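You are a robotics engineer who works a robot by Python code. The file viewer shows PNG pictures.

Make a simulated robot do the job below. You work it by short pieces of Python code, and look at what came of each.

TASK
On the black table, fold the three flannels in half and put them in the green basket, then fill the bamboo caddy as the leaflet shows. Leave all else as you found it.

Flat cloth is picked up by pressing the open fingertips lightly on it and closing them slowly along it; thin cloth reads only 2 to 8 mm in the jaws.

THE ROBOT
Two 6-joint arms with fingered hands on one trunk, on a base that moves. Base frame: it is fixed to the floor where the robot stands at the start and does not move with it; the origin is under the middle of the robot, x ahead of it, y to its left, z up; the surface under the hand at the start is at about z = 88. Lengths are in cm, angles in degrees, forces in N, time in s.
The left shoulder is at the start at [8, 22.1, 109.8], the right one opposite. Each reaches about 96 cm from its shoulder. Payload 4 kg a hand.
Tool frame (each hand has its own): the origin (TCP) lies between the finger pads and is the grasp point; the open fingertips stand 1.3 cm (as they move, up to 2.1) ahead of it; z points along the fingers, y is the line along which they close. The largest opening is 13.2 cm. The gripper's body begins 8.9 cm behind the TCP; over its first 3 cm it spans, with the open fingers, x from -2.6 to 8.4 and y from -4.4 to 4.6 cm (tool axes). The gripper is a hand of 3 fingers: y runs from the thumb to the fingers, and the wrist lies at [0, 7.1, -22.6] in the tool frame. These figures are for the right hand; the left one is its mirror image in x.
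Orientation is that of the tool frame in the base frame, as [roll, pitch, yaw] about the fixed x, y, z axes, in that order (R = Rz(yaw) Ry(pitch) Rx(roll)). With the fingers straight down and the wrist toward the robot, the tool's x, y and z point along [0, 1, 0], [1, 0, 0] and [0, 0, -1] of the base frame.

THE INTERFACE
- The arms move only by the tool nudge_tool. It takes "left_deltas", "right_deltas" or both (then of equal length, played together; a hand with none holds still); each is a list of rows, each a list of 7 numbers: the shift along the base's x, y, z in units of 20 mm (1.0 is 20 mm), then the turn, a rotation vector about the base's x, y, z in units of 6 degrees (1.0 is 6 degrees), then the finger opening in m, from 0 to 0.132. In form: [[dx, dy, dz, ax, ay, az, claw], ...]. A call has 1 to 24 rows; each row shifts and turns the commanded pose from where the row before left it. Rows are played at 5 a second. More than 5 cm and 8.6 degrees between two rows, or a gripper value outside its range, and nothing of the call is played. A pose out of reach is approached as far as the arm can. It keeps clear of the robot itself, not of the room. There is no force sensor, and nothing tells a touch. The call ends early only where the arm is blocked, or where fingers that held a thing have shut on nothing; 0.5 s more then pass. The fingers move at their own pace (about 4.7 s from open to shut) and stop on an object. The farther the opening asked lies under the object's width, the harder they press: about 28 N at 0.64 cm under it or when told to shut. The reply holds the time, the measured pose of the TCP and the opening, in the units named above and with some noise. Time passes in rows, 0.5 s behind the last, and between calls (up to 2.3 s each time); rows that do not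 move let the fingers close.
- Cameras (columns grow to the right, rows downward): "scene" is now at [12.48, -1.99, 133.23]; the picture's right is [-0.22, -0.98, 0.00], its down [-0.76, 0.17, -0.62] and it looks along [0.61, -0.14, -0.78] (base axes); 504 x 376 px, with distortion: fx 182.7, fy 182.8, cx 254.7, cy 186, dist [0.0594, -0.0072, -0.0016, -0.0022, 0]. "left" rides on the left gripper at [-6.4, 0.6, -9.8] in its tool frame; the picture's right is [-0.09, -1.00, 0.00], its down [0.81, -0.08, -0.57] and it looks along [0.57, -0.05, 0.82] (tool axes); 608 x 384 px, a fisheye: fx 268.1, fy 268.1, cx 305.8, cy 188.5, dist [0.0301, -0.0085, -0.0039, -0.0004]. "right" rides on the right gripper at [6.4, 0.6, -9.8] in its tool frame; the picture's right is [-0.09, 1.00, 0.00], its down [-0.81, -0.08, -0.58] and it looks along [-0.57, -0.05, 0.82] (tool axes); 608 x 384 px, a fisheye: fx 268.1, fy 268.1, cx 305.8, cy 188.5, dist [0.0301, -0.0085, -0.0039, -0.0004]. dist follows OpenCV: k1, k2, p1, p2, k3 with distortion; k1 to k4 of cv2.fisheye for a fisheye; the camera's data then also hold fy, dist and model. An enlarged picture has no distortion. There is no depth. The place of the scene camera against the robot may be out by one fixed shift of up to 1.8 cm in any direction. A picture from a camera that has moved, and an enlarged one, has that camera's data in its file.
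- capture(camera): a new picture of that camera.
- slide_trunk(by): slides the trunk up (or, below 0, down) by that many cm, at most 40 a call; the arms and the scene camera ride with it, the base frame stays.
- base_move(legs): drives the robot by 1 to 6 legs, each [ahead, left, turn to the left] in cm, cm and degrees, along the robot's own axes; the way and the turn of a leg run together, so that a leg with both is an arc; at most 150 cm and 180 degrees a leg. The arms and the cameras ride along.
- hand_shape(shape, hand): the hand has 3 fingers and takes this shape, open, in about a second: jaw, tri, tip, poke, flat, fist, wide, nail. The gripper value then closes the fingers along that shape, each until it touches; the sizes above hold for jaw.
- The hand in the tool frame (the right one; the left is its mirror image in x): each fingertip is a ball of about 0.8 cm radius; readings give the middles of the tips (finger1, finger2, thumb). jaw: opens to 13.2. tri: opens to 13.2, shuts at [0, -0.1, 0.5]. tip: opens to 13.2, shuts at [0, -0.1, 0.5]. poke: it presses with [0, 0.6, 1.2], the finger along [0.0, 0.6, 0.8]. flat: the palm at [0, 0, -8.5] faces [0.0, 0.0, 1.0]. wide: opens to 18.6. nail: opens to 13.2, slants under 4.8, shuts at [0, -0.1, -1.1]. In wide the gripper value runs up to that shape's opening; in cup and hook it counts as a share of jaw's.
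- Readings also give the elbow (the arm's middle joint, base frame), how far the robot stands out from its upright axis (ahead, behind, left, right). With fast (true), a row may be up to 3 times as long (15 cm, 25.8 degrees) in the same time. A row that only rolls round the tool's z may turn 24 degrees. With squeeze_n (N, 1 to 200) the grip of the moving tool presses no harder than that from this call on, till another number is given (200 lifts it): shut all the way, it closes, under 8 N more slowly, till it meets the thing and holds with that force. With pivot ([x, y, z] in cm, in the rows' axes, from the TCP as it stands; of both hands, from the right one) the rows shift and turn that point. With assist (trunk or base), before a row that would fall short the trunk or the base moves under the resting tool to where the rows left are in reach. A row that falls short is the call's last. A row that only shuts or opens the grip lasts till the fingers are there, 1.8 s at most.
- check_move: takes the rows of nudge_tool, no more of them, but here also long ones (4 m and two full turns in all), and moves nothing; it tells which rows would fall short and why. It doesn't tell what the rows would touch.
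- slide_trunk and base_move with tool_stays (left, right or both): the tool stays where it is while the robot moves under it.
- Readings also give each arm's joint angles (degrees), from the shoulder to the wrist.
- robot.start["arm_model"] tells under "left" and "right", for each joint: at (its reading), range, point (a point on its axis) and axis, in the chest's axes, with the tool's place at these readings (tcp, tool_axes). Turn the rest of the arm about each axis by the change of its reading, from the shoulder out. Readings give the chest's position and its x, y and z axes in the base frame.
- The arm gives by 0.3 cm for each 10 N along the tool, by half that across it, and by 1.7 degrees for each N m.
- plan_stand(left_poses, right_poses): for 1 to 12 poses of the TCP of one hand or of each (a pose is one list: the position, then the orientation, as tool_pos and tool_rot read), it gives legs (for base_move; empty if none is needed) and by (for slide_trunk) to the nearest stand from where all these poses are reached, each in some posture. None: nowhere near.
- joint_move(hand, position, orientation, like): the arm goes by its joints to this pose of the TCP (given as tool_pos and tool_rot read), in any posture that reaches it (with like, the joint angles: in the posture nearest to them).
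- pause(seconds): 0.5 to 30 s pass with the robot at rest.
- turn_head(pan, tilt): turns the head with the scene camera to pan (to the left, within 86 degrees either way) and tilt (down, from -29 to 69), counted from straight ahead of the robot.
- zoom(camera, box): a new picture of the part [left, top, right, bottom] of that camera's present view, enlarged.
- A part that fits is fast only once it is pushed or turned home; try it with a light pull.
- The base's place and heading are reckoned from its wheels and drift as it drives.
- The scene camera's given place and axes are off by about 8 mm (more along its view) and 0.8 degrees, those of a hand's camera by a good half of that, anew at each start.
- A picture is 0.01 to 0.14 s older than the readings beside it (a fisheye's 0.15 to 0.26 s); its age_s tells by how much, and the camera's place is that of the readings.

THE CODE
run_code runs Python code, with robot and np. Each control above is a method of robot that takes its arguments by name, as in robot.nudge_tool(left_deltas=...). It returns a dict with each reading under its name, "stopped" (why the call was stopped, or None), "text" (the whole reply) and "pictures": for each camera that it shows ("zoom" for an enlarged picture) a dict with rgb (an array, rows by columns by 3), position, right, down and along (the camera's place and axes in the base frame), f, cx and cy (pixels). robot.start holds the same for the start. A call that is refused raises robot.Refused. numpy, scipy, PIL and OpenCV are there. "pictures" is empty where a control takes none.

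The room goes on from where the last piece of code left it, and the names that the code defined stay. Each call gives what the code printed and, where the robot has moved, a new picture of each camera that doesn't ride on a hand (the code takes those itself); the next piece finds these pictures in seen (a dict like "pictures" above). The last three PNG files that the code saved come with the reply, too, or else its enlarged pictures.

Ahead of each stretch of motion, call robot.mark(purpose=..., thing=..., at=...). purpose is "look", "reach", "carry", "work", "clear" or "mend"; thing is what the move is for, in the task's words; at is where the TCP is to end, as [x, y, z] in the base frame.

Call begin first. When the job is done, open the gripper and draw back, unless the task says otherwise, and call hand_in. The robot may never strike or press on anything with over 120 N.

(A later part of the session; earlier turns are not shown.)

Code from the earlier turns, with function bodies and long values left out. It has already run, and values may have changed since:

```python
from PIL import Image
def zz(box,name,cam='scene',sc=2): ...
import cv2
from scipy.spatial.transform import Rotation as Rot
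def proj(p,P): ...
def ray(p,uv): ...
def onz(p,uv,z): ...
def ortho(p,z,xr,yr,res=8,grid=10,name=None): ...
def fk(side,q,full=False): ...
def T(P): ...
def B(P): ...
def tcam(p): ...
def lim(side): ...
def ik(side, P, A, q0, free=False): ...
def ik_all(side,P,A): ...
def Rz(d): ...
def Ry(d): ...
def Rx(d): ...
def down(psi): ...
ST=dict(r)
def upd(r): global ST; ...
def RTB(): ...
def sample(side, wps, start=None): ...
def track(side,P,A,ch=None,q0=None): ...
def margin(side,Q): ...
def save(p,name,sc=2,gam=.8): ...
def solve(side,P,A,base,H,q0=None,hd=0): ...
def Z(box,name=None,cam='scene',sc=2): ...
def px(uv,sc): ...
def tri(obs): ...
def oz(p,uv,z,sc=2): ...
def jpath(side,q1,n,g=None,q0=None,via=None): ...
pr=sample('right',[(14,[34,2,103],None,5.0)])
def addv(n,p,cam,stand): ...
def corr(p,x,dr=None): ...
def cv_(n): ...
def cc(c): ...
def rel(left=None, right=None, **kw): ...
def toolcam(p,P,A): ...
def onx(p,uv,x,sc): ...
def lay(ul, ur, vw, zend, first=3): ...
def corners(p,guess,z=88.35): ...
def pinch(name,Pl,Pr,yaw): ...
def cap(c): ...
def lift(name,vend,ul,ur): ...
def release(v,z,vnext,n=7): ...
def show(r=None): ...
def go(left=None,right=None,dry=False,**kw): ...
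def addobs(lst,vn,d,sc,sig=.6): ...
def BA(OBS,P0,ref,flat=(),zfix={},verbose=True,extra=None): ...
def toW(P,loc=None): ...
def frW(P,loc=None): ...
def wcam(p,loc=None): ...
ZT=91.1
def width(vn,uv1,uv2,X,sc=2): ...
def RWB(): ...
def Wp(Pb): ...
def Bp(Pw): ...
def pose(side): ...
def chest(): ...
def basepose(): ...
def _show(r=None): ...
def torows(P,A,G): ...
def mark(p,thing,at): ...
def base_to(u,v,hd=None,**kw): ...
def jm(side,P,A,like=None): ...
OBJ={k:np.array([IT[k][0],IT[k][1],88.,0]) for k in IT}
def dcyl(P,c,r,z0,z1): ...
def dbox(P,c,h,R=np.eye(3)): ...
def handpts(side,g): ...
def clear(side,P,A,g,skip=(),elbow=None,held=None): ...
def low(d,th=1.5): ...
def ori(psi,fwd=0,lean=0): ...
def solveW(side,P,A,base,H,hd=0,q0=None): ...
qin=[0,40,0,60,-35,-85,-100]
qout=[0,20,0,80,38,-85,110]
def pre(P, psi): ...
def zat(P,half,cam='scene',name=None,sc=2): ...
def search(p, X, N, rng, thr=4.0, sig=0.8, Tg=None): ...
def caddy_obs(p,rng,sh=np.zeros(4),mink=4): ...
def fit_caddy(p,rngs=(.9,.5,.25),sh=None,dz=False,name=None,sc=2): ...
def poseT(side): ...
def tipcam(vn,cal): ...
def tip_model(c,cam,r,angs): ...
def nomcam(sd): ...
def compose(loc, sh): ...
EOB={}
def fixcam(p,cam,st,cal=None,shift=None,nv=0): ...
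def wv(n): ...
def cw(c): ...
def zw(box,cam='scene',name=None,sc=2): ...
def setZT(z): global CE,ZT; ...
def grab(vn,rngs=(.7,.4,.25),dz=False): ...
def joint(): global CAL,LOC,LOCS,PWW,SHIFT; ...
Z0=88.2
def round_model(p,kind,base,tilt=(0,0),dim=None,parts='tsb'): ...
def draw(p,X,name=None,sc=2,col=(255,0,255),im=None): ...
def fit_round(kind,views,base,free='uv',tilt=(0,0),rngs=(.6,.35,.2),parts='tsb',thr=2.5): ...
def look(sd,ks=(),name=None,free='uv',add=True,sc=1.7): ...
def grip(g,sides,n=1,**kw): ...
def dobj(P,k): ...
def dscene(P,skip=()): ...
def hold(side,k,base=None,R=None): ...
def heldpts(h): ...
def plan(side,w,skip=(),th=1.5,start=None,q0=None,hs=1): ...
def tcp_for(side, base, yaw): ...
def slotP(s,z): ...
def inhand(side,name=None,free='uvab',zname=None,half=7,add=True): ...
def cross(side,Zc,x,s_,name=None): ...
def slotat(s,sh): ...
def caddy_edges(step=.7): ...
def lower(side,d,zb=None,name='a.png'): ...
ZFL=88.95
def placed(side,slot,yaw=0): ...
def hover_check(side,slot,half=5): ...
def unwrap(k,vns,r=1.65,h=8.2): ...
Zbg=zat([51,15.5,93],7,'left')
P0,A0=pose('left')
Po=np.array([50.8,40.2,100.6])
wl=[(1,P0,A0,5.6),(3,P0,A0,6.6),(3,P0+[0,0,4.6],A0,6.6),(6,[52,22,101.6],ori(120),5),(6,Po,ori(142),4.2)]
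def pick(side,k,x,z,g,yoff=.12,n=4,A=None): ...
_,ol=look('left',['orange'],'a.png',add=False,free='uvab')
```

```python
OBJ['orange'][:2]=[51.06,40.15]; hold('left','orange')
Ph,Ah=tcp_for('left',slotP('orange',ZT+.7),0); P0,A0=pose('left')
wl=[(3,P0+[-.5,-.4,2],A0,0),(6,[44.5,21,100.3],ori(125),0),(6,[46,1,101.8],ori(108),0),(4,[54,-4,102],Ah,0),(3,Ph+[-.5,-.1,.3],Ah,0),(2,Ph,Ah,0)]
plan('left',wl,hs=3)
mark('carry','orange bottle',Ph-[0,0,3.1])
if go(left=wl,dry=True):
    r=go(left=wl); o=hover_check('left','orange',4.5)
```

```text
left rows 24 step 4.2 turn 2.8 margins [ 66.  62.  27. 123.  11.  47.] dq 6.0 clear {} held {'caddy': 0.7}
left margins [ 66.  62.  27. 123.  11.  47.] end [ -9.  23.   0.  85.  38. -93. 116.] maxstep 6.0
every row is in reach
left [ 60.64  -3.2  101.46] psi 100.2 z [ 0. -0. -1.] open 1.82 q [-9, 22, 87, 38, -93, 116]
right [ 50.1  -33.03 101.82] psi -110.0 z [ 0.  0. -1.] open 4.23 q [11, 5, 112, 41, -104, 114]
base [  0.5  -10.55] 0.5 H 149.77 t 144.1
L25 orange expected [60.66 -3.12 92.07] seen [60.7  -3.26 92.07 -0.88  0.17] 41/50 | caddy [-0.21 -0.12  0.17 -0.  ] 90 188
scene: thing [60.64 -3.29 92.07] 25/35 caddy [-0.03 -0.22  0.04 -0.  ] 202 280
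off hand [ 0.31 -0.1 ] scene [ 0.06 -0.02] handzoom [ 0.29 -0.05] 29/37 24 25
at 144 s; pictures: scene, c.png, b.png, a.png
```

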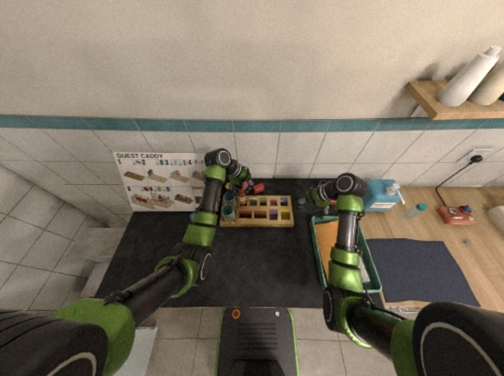

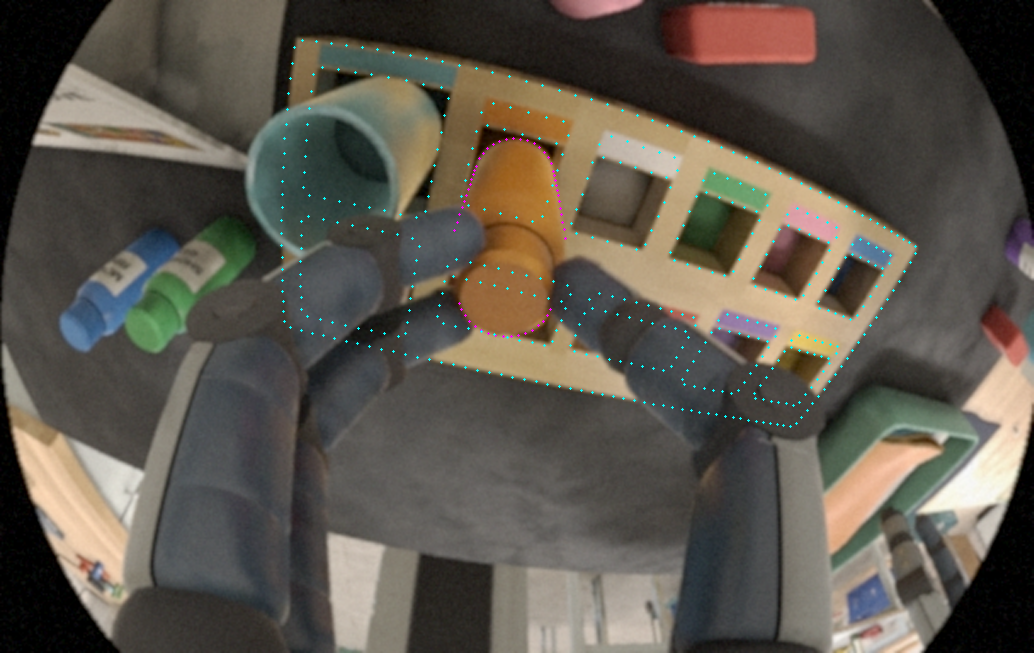

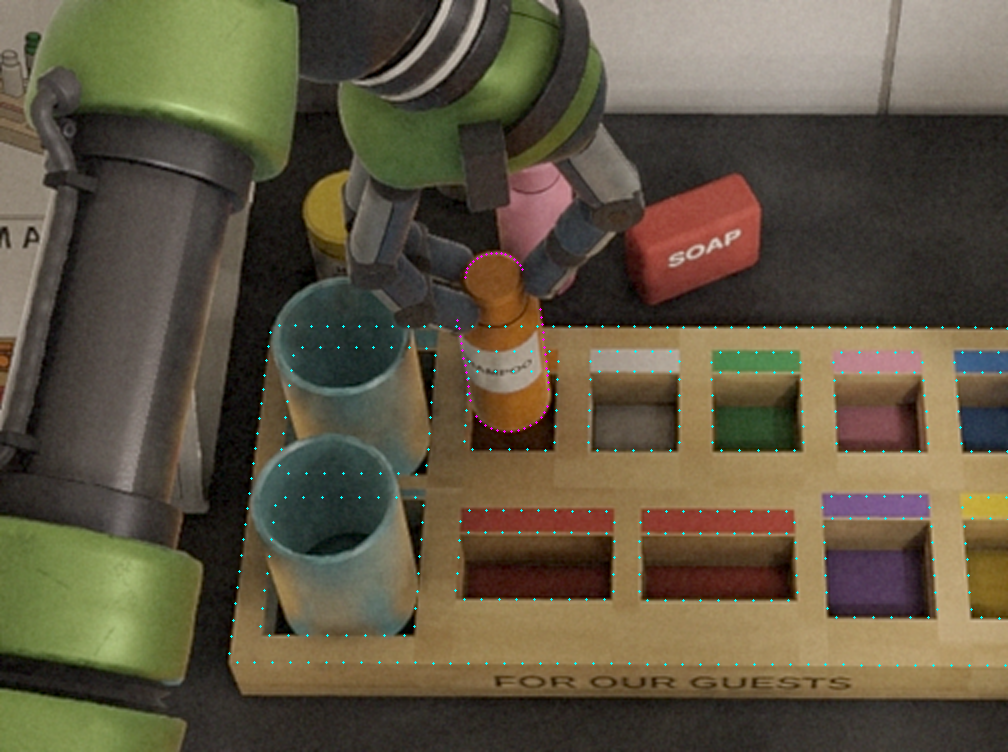

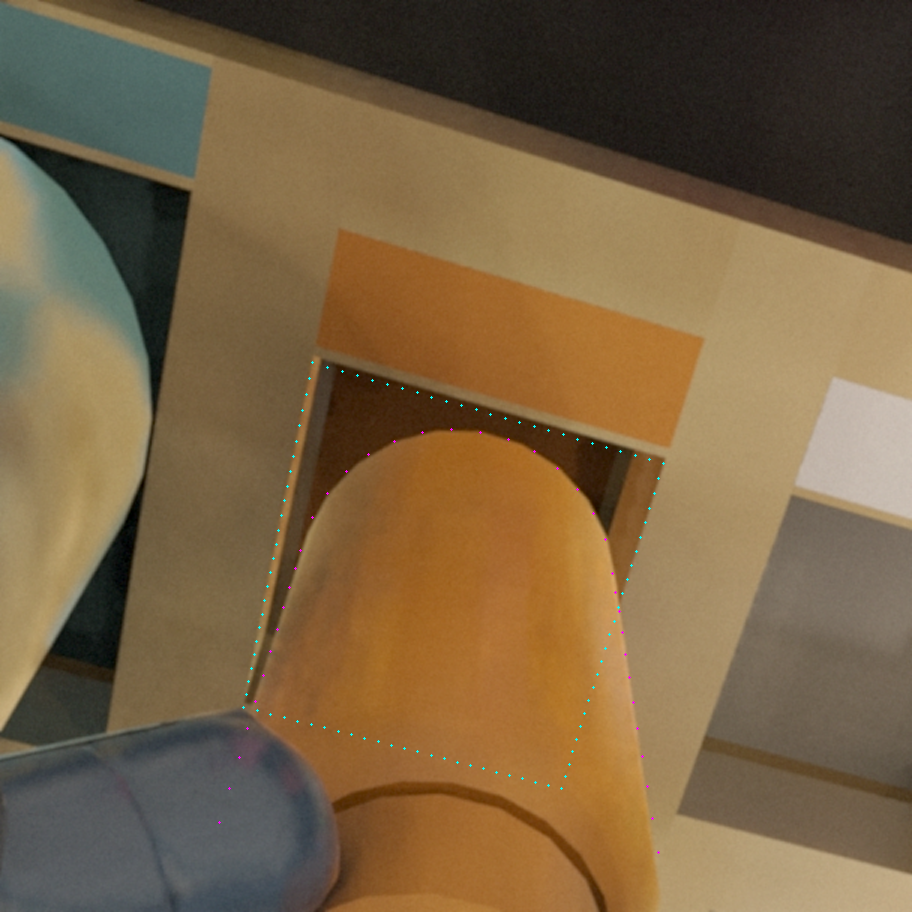

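```python
r=lower('left',(-.2,.04),ZFL+.05)
x,s_=inhand('left','a.png',add=False); Zc=zat([60,-3,93],12,name='b.png')
```

```text
left [60.43 -3.16 98.41] psi 100.2 z [-0. -0. -1.] open 1.82 q [-9, 21, 84, 38, -89, 114]
right [ 50.1  -33.03 101.82] psi -110.0 z [ 0.  0. -1.] open 4.23 q [11, 5, 112, 41, -104, 114]
base [  0.5  -10.55] 0.5 H 149.77 t 146.3
z error 0.02
L26 orange expected [60.43 -3.08 89.02] seen [60.51 -3.23 89.02 -1.21  0.17] 36/51 | caddy [ 0.02 -0.11  0.21 -0.  ] 75 191
at 146 s; pictures: scene, a.png, b.png
```

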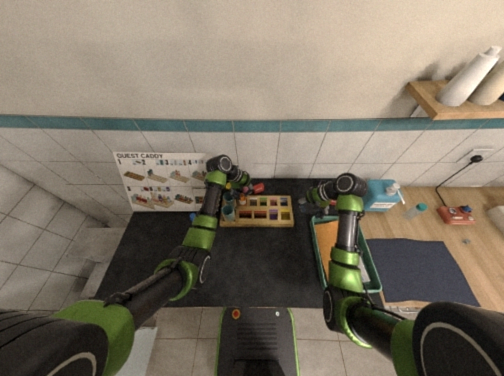

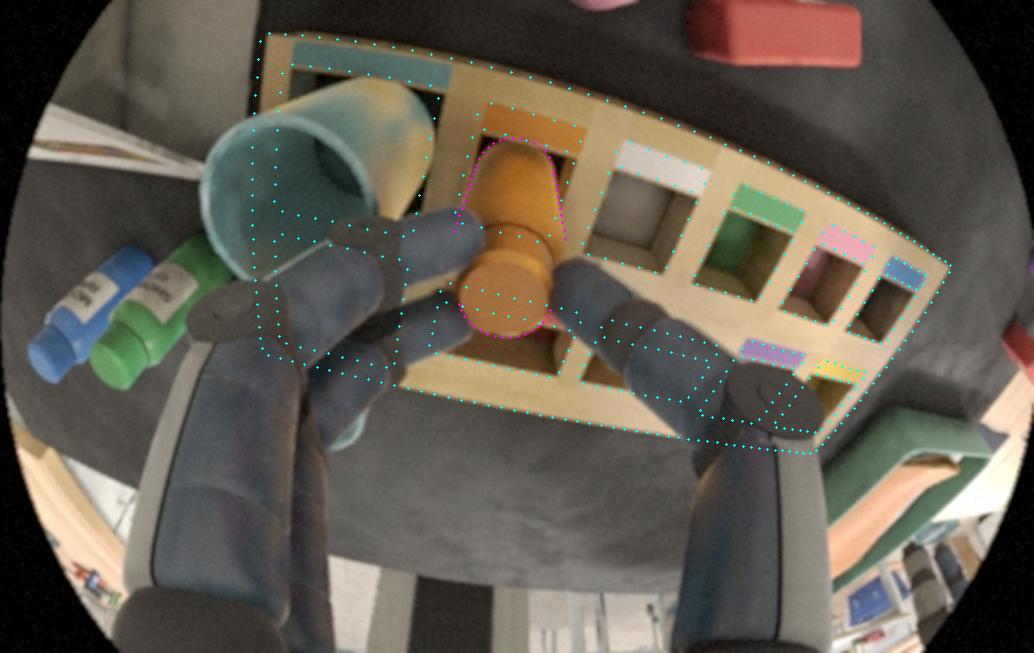

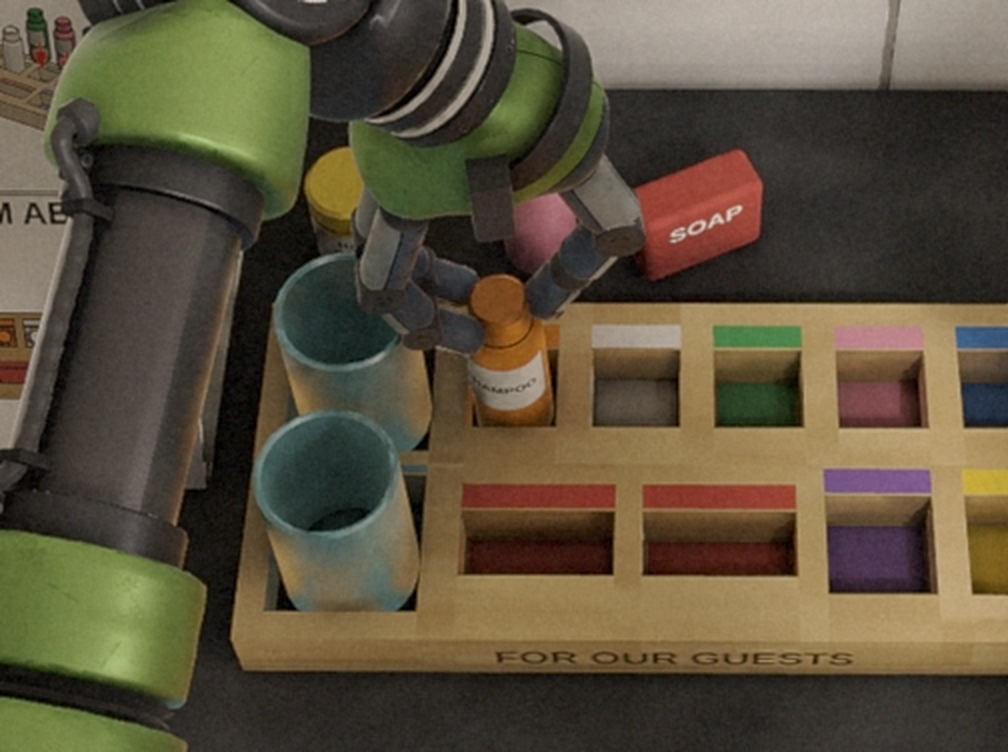

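```python
def tiltR(side,P,t):
    c,C=chest(); sh=c+C@np.array([7.7,22.1 if side=='left' else -22.1,0]); d=P-sh; a=np.degrees(np.arctan2(d[1],d[0])); return Rz(a)@Ry(-t)@Rz(-a)
def rollpath(side,wps,i0,i1,q6lim=-111):
    # as sample(), with the least forward lean between rows i0 and i1 that keeps the wrist in its range
    P,A,G=sample(side,wps); c,C=chest(); q=np.array(ST[side+'_joint angles'],float); need=np.zeros(len(P))
    for i in range(len(P)):
        for t in np.arange(0,60,2.):
            qq,e=ik(side,C.T@(P[i]-c),C.T@tiltR(side,P[i],t)@A[i],q,free=True)
            if (qq[5]>q6lim and e<.05 and qq[3]>15) or not(i0<i<i1): break
        q=qq; need[i]=t
    s=np.clip((np.arange(len(P))-i0)/(i1-i0),0,1); best=None
    for m in np.linspace(.25,.75,11):
      for pw in (1,1.5,2):
        prof=np.sin(np.pi/2*np.where(s<m,s/m,(1-s)/(1-m)))**pw; amp=np.max(need/np.maximum(prof,1e-3))
        cost=amp+np.abs(np.diff(amp*prof)).max()*3
        if best is None or cost<best[0]: best=(cost,amp*prof)
    t=best[1]; print('lean',t.round(0).astype(int).tolist())
    return P,np.array([tiltR(side,p,x)@a for p,x,a in zip(P,t,A)]),G
placed('left','orange')
P0,A0=pose('left'); Aw=ori(-90,14); Pw=np.array([75.1,-.25,97.6])-3.2*Aw[:,2]
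wl=[(1,P0,A0,2.5),(2,P0,A0,3.2),(3,P0+[0,0,3.6],A0,3.2),(8,[63.5,-5,103],ori(42,3),3.6),(9,[68,-4,103],ori(-25,8),3.8),(9,Pw+[-.3,0,.6],Aw,3.8),(1,Pw,Aw,3.8)]
pl=rollpath('left',wl,5,32); Q=plan('left',pl,skip=['orange'],th=2.5); go(left=pl,dry=True)
print(low(clear('left',np.array([75.1,-.25,97.6]),Aw,3.8,skip=['white']),3))
```

```text
lean [0, 0, 0, 0, 0, 0, 4, 7, 11, 14, 17, 20, 23, 26, 28, 30, 32, 33, 34, 34, 34, 34, 33, 32, 30, 27, 24, 21, 17, 13, 9, 4, 0, 0]
left rows 33 step 1.7 turn 8.3 margins [ 88.  79.  45. 122.   6.  56.] dq 8.0 clear {'white': 1.9, 'tumR': 0.5, 'wall': 2.5} held {}
left margins [ 88.  79.  45. 122.   6.  56.] end [-18.  45.   0.  47. -42. -92. -69.] maxstep 8.0
every row is in reach
{'pink': 2.0, 'wall': 1.7}
at 146 s; pictures: scene
```

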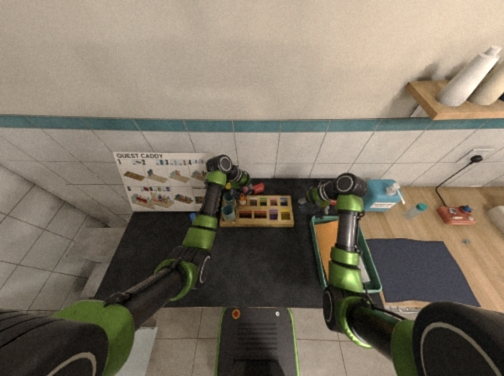

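```python
mark('reach','white bottle',[75.1,-.25,97.6])
r=go(left=pl)
_,ol=look('left',['white','pink','yellow'],'a.png'); Zc=zat([68,-3,95],14,name='b.png')
```

```text
left [ 74.32  -0.27 100.68] psi -89.7 z [ 0.24  0.   -0.97] open 3.68 q [-18, 44, 47, -42, -92, -69]
right [ 50.08 -33.06 101.82] psi -110.0 z [ 0.  0. -1.] open 4.23 q [11, 5, 112, 41, -104, 114]
base [  0.5  -10.55] 0.5 H 149.77 t 155.2
L27 white [74.89 -0.39 88.2   0.    0.  ] 53/55 was [75.01 -0.24 88.2 ]
L27 pink [69.61 -3.94 88.2   0.    0.  ] 30/31 was [69.49 -3.86 88.2 ]
L27 yellow [69.25  4.08 88.2   0.    0.  ] 28/29 was [69.17  4.28 88.2 ]
L27 caddy [0. 0. 0. 0.] 0 0
at 155 s; pictures: scene, a.png, b.png
```

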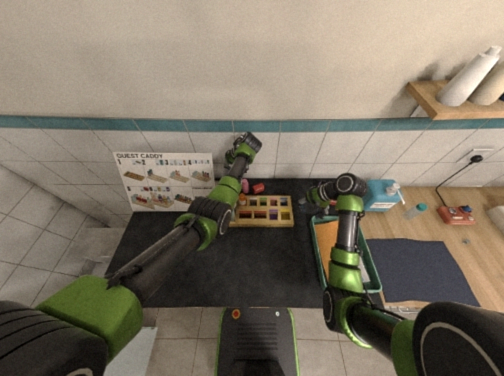

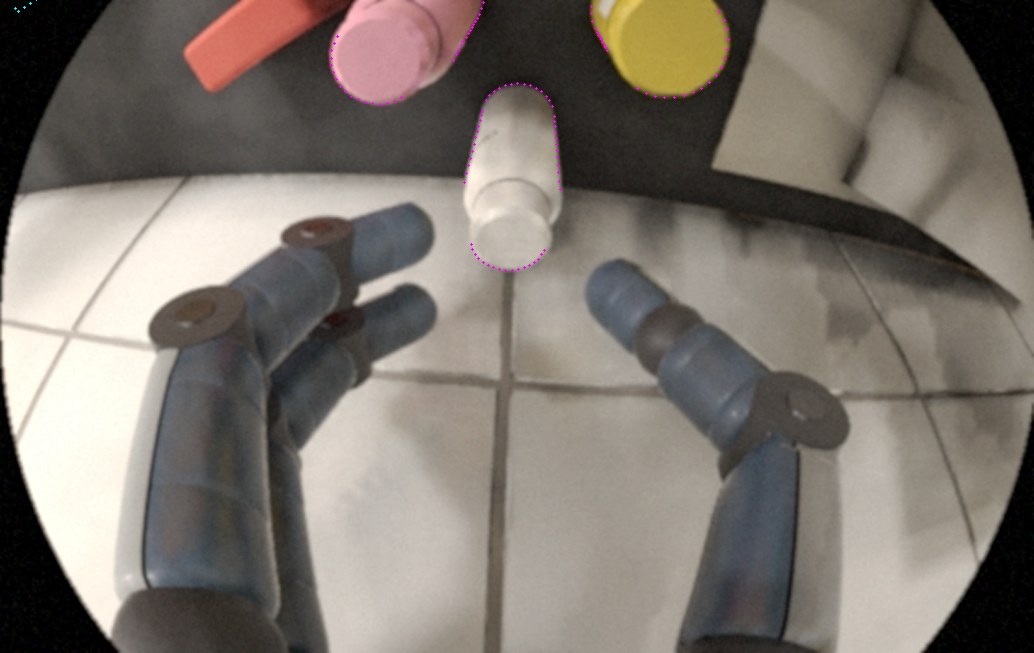

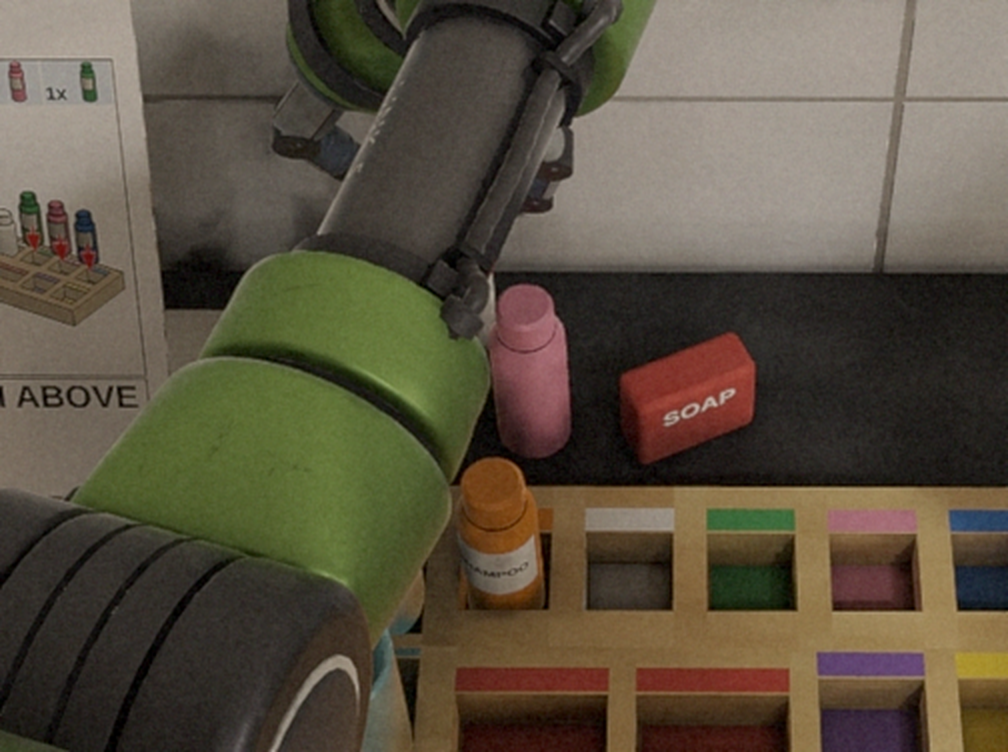

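```python
OBJ['pink'][:2]=[69.6,-3.92]; OBJ['yellow'][:2]=[69.25,4.15]
r=pick('left','white',[74.95,-.38],97.6,3.4)
_,ol=look('left',['white'],'a.png',add=False,free='uvab')
```

```text
left rows 4 step 0.8 turn 0.0 margins [ 89.  76.  32. 122.  23. 104.] dq 3.0 clear {} held {}
left [74.88 -0.27 97.53] psi -89.6 z [ 0.24  0.   -0.97] open 3.45 q [-18, 47, 36, -42, -87, -64]
right [ 50.11 -33.06 101.81] psi -110.0 z [ 0.  0. -1.] open 4.23 q [11, 5, 112, 41, -104, 114]
base [  0.5  -10.55] 0.5 H 149.77 t 156.4
left [74.89 -0.27 97.54] psi -89.6 z [ 0.24  0.   -0.97] open 1.73 q [-18, 47, 36, -42, -86, -64]
right [ 50.1  -33.06 101.81] psi -110.0 z [ 0.  0. -1.] open 4.23 q [11, 5, 112, 41, -104, 114]
base [  0.5  -10.55] 0.5 H 149.77 t 158.3
[[[-1.25, 1.52, 0.47], [1.22, 1.61, 0.55], [-0.03, -1.68, 0.47]]]
L28 white [74.86 -0.2  88.2  -0.22 -1.57] 54/54 was [74.95 -0.38 88.2 ]
at 158 s; pictures: scene, a.png
```

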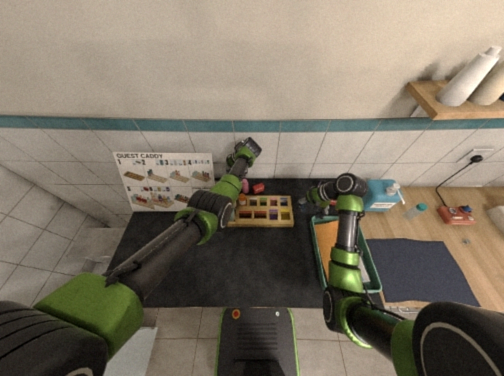

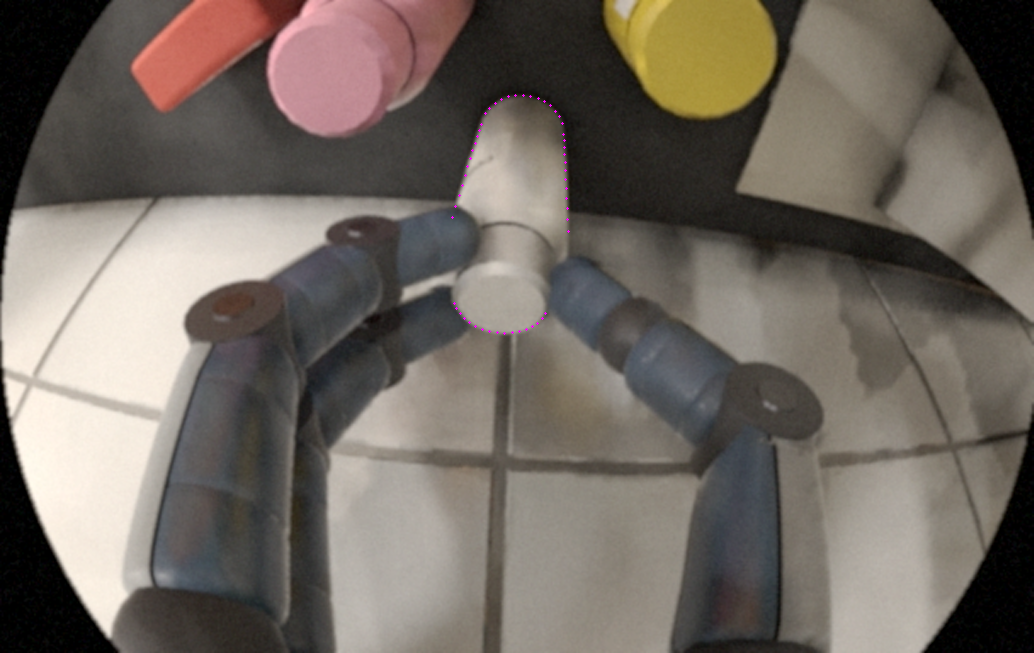

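```python
def tiltm(t): return Rot.from_rotvec([-t[1],t[0],0],degrees=True).as_matrix()
hold('left','white',np.array([74.93,-.22,Z0]),tiltm((0,-1.3))@Rz(85))
Ph,Ah=tcp_for('left',slotP('white',ZT+.7),0); P0,A0=pose('left')
def via(side,base,yaw): return tcp_for(side,base,yaw)
wl=[(3,P0+[0,0,3],A0,0),(4,*via('left',[74.8,-4.5,94],72),0),(4,*via('left',[71.5,-9.4,94.2],48),0),(5,*via('left',[64,-9,93.8],14),0),(3,Ph+[.2,-.1,.5],Ah,0),(2,Ph,Ah,0)]
plan('left',wl,hs=2)
mark('carry','white bottle',Ph-[0,0,3.1])
if go(left=wl,dry=True):
    r=go(left=wl); o=hover_check('left','white',4.5)
```

```text
left rows 21 step 1.8 turn 6.8 margins [ 84.  76.  32. 122.  24.  21.] dq 7.0 clear {} held {'soapA': 1.2, 'caddy': 0.7}
left margins [ 84.  76.  32. 122.  24.  21.] end [ -19.   16.    0.   94.   -5.  -70. -151.] maxstep 7.0
every row is in reach
left [ 60.73  -8.18 101.46] psi -174.7 z [-0.   -0.24 -0.97] open 1.63 q [-19, 16, 95, -5, -71, -151]
right [ 50.11 -33.05 101.81] psi -110.0 z [ 0.  0. -1.] open 4.23 q [11, 5, 112, 41, -104, 114]
base [  0.5  -10.55] 0.5 H 149.77 t 163.0
L29 white expected [60.55 -8.27 92.12] seen [60.59 -8.49 92.12 -0.02  1.03] 47/52 | caddy [-0.29 -0.05 -0.06 -0.  ] 74 143
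scene: thing [60.66 -8.65 92.12] 22/33 caddy [-0.02 -0.19 -0.1  -0.  ] 205 301
off hand [ 0.25 -0.16] scene [ 0.06 -0.17] handzoom [ 0.27 -0.19] 33/34 17 26
at 163 s; pictures: scene, c.png, b.png, a.png
```

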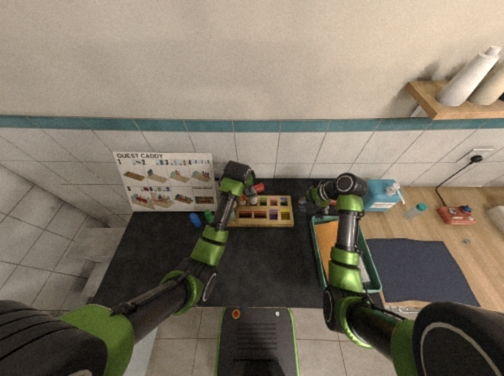

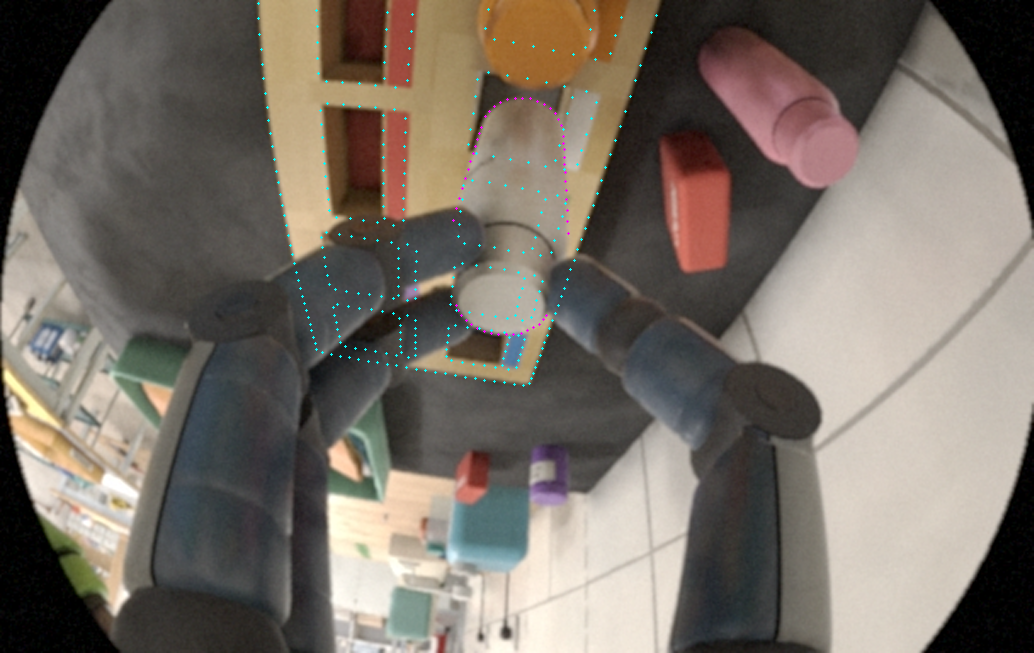

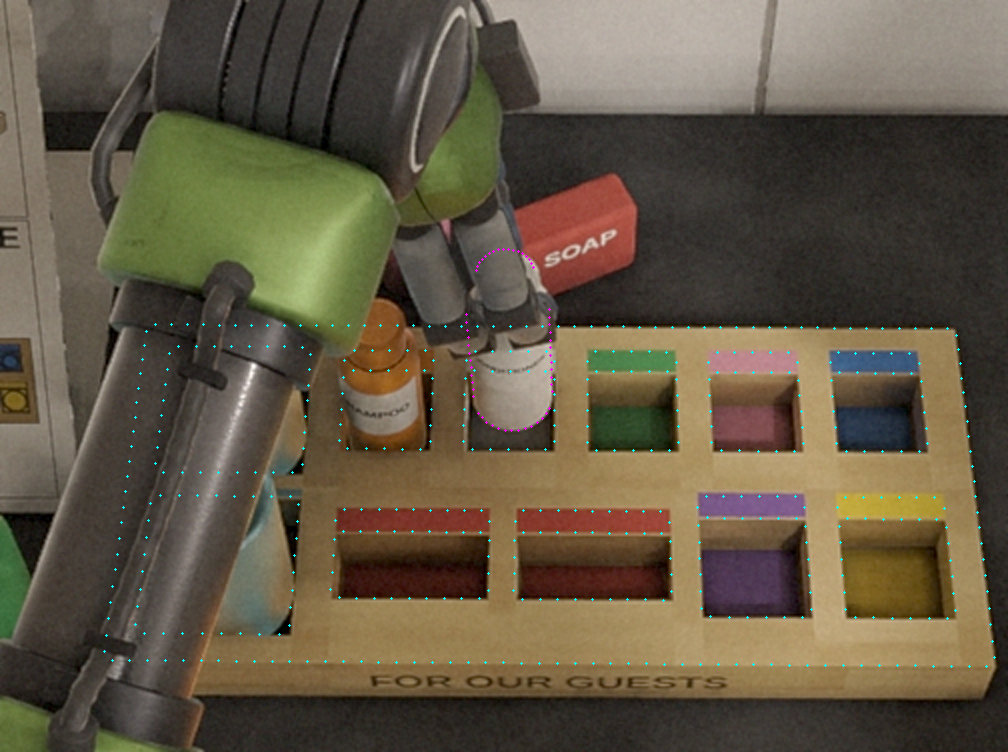

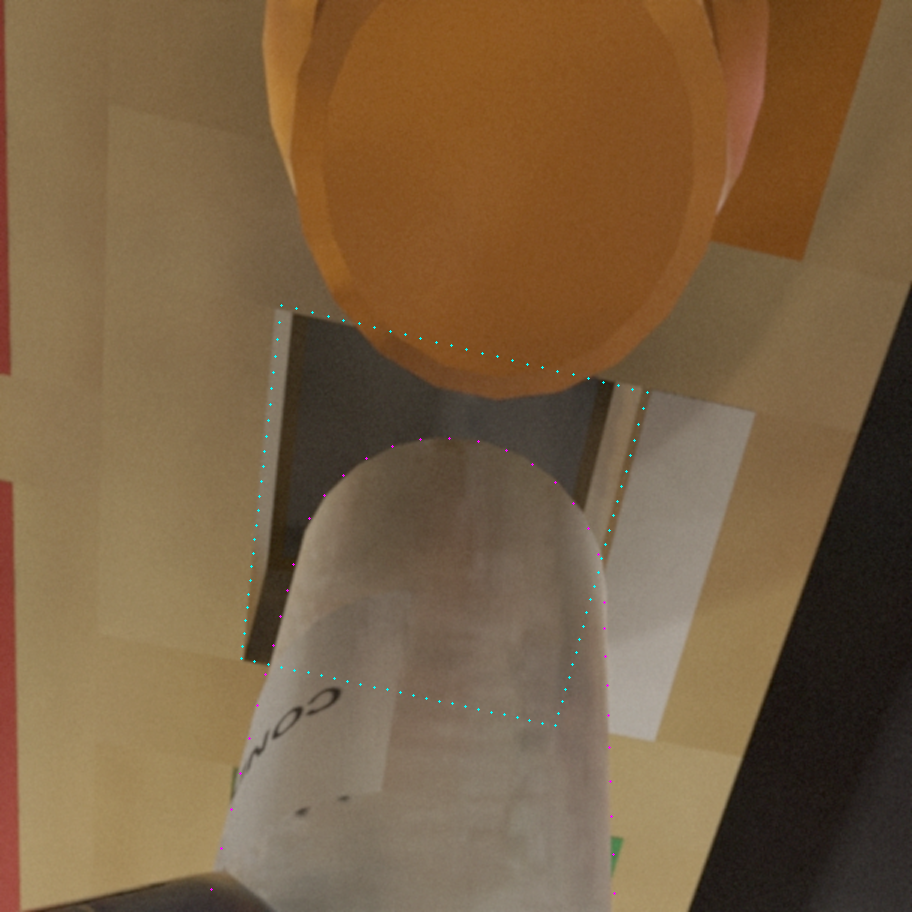

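```python
r=lower('left',(-.26,.19),ZFL+.05)
x,s_=inhand('left','a.png',add=False); Zc=zat([60,-6,93],12,name='b.png')
```

```text
left [60.51 -7.97 98.34] psi -174.7 z [-0.   -0.24 -0.97] open 1.63 q [-19, 15, 92, -5, -66, -151]
right [ 50.1  -33.04 101.82] psi -110.0 z [ 0.  0. -1.] open 4.23 q [11, 5, 112, 41, -104, 114]
base [  0.5  -10.55] 0.5 H 149.77 t 165.2
z error 0.0
L30 white expected [60.34 -8.06 89.  ] seen [60.4  -6.92 89.   -0.22 -8.97] 29/36 | caddy [-0.1   0.33 -0.24 -0.  ] 86 155
at 165 s; pictures: scene, a.png, b.png
```

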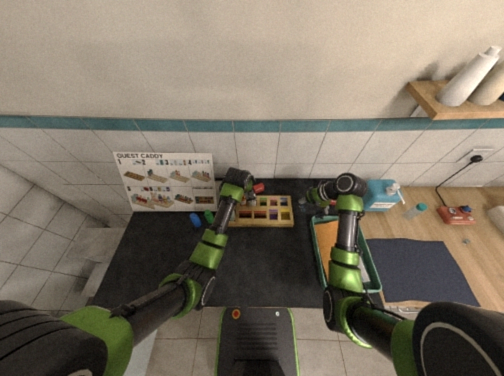

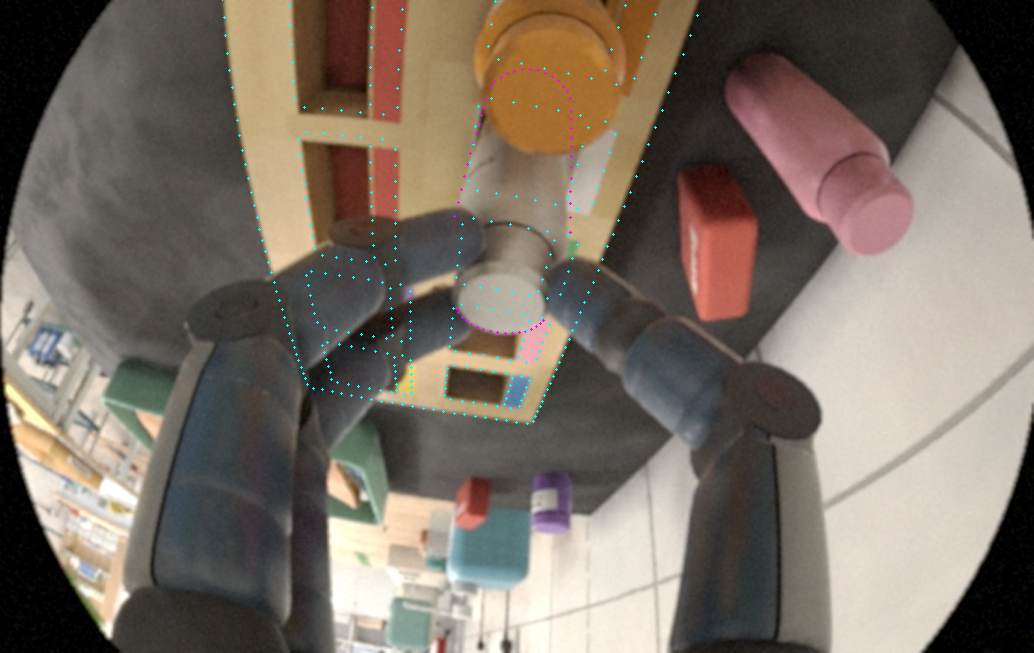

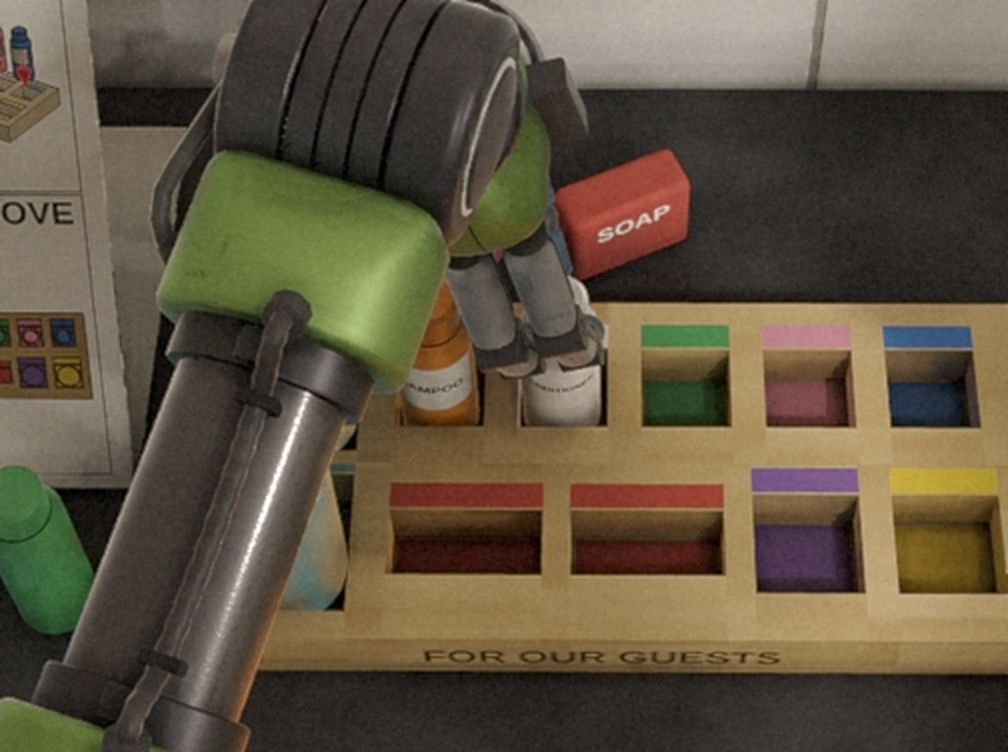

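```python
placed('left','white')
OBJ['blue'][:2]=[50.3,18.55]; OBJ['green'][:2]=[52.25,12.4]
P0,A0=pose('left'); Pb=np.array([50.3,18.6,100.7])
wl=[(1,P0,A0,2.4),(2,P0,A0,3.1),(3,P0+[0,0,3.6],A0,3.1),(5,[55,5,102.3],ori(-138,0,-7),3.6),(6,Pb,ori(-98),3.7)]
plan('left',wl,skip=['white'])
mark('reach','blue bottle',Pb-[0,0,3])
if go(left=wl,dry=True): r=go(left=wl)
_,ol=look('left',['blue','green'],'a.png')
```

```text
left rows 17 step 3.7 turn 7.4 margins [ 88.  72.  38. 123.  12.  21.] dq 7.0 clear {} held {}
left margins [ 88.  72.  38. 123.  12.  21.] end [  -1.    6.    0.  107.  -41. -103. -111.] maxstep 7.0
every row is in reach
left [ 50.23  18.68 100.64] psi -98.2 z [-0.  0. -1.] open 3.63 q [-1, 6, 108, -41, -103, -112]
right [ 50.1  -33.   101.83] psi -110.0 z [ 0.  0. -1.] open 4.23 q [11, 5, 112, 41, -104, 114]
base [  0.5  -10.55] 0.5 H 149.77 t 170.1
L31 blue [50.11 18.66 88.2   0.    0.  ] 46/53 was [50.3  18.55 88.2 ]
L31 green [51.98 12.59 88.2   0.    0.  ] 30/40 was [52.25 12.4  88.2 ]
L31 caddy [ 0.14 -0.1   0.47 -0.  ] 96 139
at 170 s; pictures: scene, a.png
```

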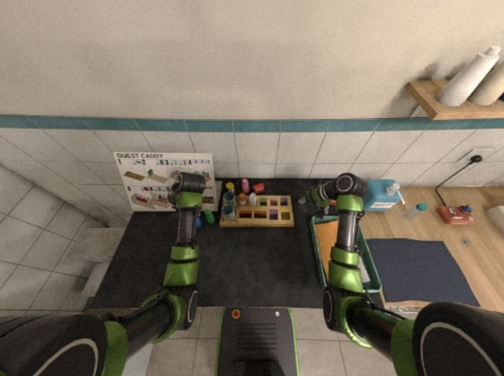

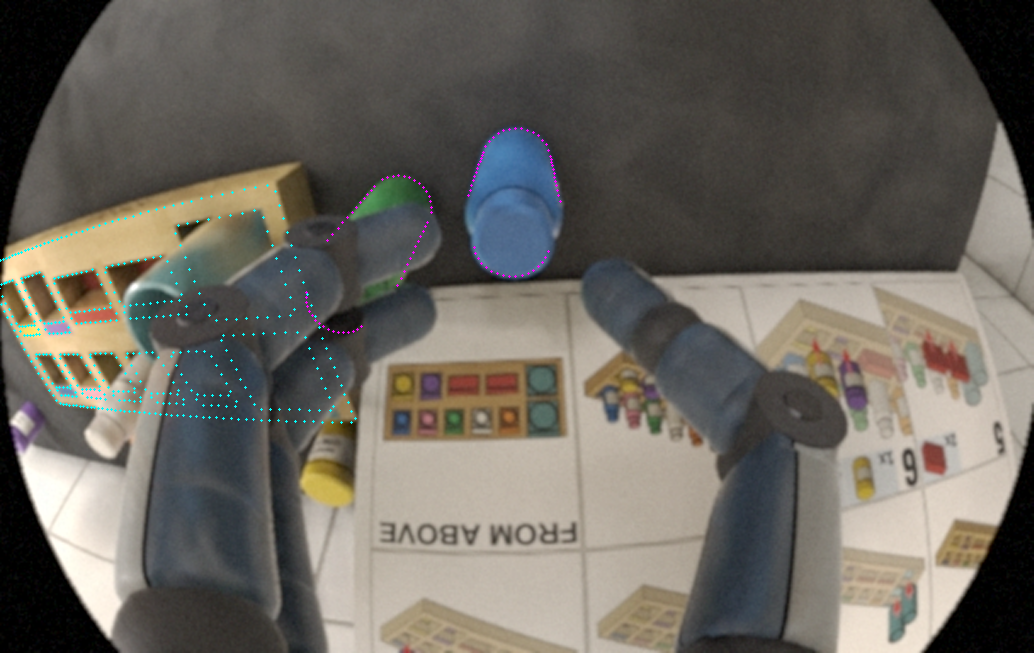

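```python
b,hd=basepose()
for psi,fw in ((-60,0),(-60,5),(-70,0),(-70,5),(-80,6)):
    A=ori(psi,fw); o=[]
    for P,AA,q0,sk,g in (((69.6,-3.9,97.6),A,qout,'pink',3.7),((69.6,-3.9,102.5),A,qout,'pink',2),((60.6,-18.7,102),Rz(189)@A,qin,'pink',2)):
        q,e,el=solveW('right',P,AA,b,149.8,hd,q0); o.append((q[[3,5,6]].round(0).tolist(),round(e,1),low(clear('right',np.array(P),AA,g,[sk],el),2)))
    print(psi,fw,o)
```

```text
-60 0 [([12.0, -80.0, 70.0], np.float64(1.4), {'wall': -0.7}), ([12.0, -86.0, 73.0], np.float64(0.2), {'wall': -0.7}), ([88.0, -95.0, -115.0], np.float64(0.0), {})]
-60 5 [([12.0, -78.0, 68.0], np.float64(0.2), {'wall': 1.2}), ([36.0, -92.0, 78.0], np.float64(0.0), {'wall': 1.2}), ([84.0, -98.0, -118.0], np.float64(0.0), {})]
-70 0 [([12.0, -76.0, 77.0], np.float64(0.7), {'wall': 0.4}), ([30.0, -87.0, 86.0], np.float64(0.0), {'wall': 0.4}), ([85.0, -100.0, -107.0], np.float64(0.0), {})]
-70 5 [([29.0, -79.0, 81.0], np.float64(0.0), {'wall': 1.7}), ([43.0, -88.0, 88.0], np.float64(0.0), {'wall': 1.7}), ([81.0, -103.0, -109.0], np.float64(0.0), {})]
-80 6 [([40.0, -76.0, 92.0], np.float64(0.0), {'wall': 1.7}), ([51.0, -83.0, 98.0], np.float64(0.0), {'wall': 1.7}), ([76.0, -108.0, -102.0], np.float64(0.0), {})]
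at 170 s; pictures: none, as the robot has not moved
```

```python
OBJ['blue'][:2]=[50.17,18.66]; OBJ['green'][:2]=[52.1,12.5]
P0,A0=pose('left'); Pt=np.array([50.17,18.66,97.6])-.12*A0[:,1]
Ap=ori(-76,6); Pp=np.array([69.65,-3.9,97.6])-3.1*Ap[:,2]
wl=[(5,Pt,A0,3.5),(8,None,None,None)]
wr=[(6,[61,-20,103],ori(-93,3),4),(5,Pp+[-.5,-1.2,.9],Ap,3.7),(2,Pp,Ap,3.7)]
plan('left',wl,skip=['blue']);plan('right',wr)
mark('reach','pink bottle',[69.6,-3.9,97.6])
if go(left=wl,right=wr,dry=True): r=go(left=wl,right=wr)
_,orr=look('right',['pink'],'a.png')
```

```text
left rows 13 step 0.9 turn 0.0 margins [106.  71.  40. 123.  12.  60.] dq 1.0 clear {'green': 1.2} held {}
right rows 13 step 4.1 turn 3.5 margins [ 88.  71.  36. 123.  11.  58.] dq 9.0 clear {} held {}
left margins [106.  71.  40. 123.  12.  60.] end [  -0.    5.    0.  103.  -40.  -99. -108.] maxstep 1.0
right margins [ 88.  71.  36. 123.  11.  58.] end [-19.  45.   0.  46.  38. -83.  92.] maxstep 9.0
every row is in reach
left [50.21 18.82 97.59] psi -98.3 z [-0.  0. -1.] open 3.59 q [0, 5, 104, -40, -99, -109]
right [ 69.32  -3.84 100.64] psi -76.2 z [ 0.1   0.   -0.99] open 3.77 q [-20, 44, 48, 38, -84, 93]
base [  0.5  -10.55] 0.5 H 149.77 t 173.8
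R32 pink [69.72 -3.68 88.2   0.    0.  ] 49/55 was [69.6  -3.92 88.2 ]
R32 caddy [-0.21  0.09 -0.01  0.  ] 102 145
at 174 s; pictures: scene, a.png
```

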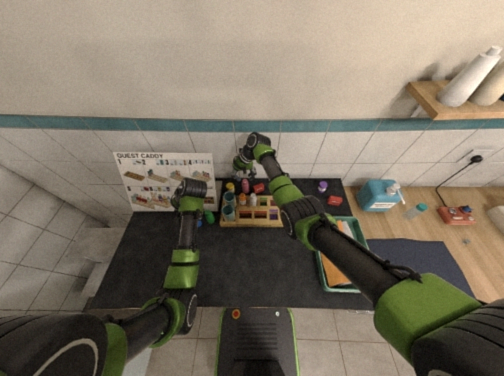

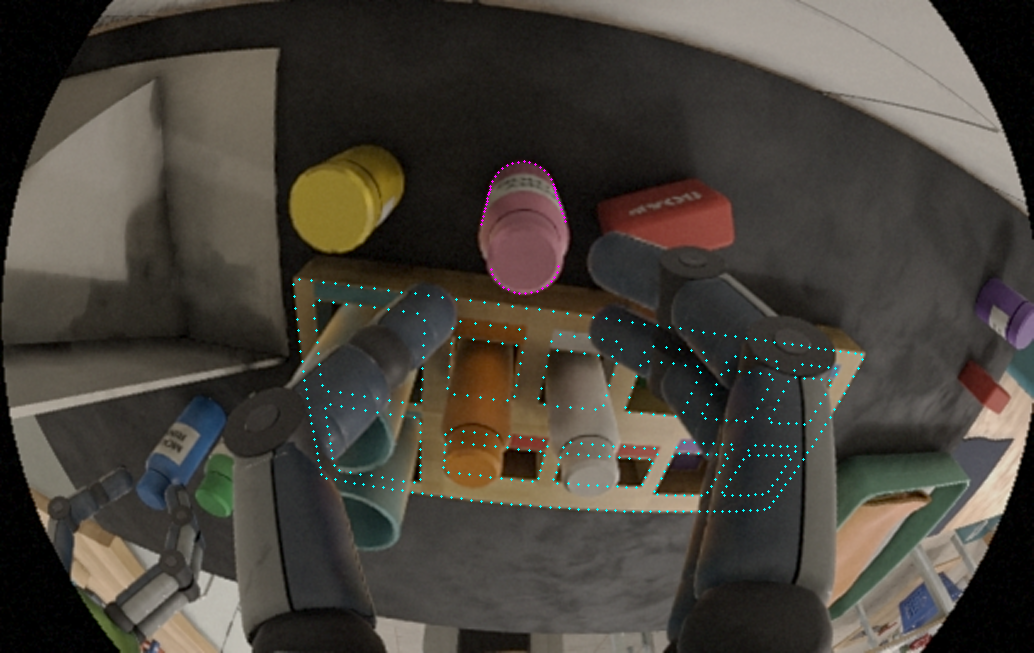

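```python
OBJ['pink'][:2]=[69.66,-3.68]; P,A=pose('right')
Pt=np.array([69.66,-3.68,97.15])-.12*A[:,1]-.45*A[:,2]
r=go(right=[(4,Pt,A,3.4)])
r=grip(0,['left','right'],squeeze_n=10)
_,ol=look('left',['blue'],'a.png',add=False,free='uvab'); _,orr=look('right',['pink'],'b.png',add=False,free='uvab')
hold('right','pink')
Ph,Ah=tcp_for('right',slotP('pink',ZT+.7),0); P0,A0=pose('right')
wr=[(3,P0+[0,0,3.5],A0,0),(4,*via('right',[69,-8,94.2],171+22),0),(6,*via('right',[68,-14.5,94],171+68),0),(7,*via('right',[65.5,-18.5,93.6],171+122),0),(8,*via('right',[61.5,-18.8,93],171+182),0),(3,Ph,Ah,0)]
pr=rollpath('right',wr,6,30); plan('right',pr,hs=2); go(right=pr,dry=True)
```

```text
left [50.23 18.77 97.61] psi -98.3 z [-0.  0. -1.] open 3.59 q [-1, 5, 104, -40, -99, -109]
right [69.57 -3.64 97.68] psi -76.2 z [ 0.1   0.   -0.99] open 3.31 q [-20, 46, 40, 39, -78, 89]
base [  0.5  -10.55] 0.5 H 149.77 t 175.1
left [50.23 18.75 97.63] psi -98.3 z [-0.  0. -1.] open 1.59 q [-1, 5, 104, -40, -99, -109]
right [69.54 -3.64 97.62] psi -76.1 z [ 0.1   0.   -0.99] open 1.86 q [-20, 46, 40, 39, -78, 89]
base [  0.5  -10.55] 0.5 H 149.77 t 176.8
[[[-1.2, 1.63, 0.55], [1.1, 1.7, 0.61], [0.03, -1.58, 0.36]], [[1.28, 1.68, 0.42], [-1.23, 1.75, 0.48], [-0.03, -1.63, 0.26]]]
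L33 blue [50.07 18.58 88.2   0.13 -0.26] 50/52 was [50.17 18.66 88.2 ]
R34 pink [69.67 -3.51 88.2   0.1  -0.97] 49/52 was [69.66 -3.68 88.2 ]
lean [0, 0, 0, 0, 0, 0, 0, 6, 12, 17, 23, 27, 31, 35, 38, 40, 41, 41, 41, 40, 38, 36, 33, 30, 27, 23, 19, 14, 10, 5, 0, 0]
right rows 31 step 1.6 turn 9.6 margins [ 86.  77.  36. 123.   5.  68.] dq 10.0 clear {} held {'soapA': 1.0, 'caddy': 0.7}
Traceback (most recent call last):
  File "code76", line 9, in <module>
    pr=rollpath('right',wr,6,30); plan('right',pr,hs=2); go(right=pr,dry=True)
                                                         ~~^^^^^^^^^^^^^^^^^^^
  File "code39", line 12, in go
    rows[sd+'_deltas']=torows(P,A,G)
                       ~~~~~~^^^^^^^
  File "code46", line 17, in torows
    assert np.linalg.norm(d)<4.99,('step',i,np.linalg.norm(d)); assert np.linalg.norm(w)<8.58,('turn',i,np.linalg.norm(w))
                                                                       ^^^^^^^^^^^^^^^^^^^^^^
AssertionError: ('turn', 8, np.float64(9.630824659553017))
at 177 s; pictures: scene, a.png, b.png
```

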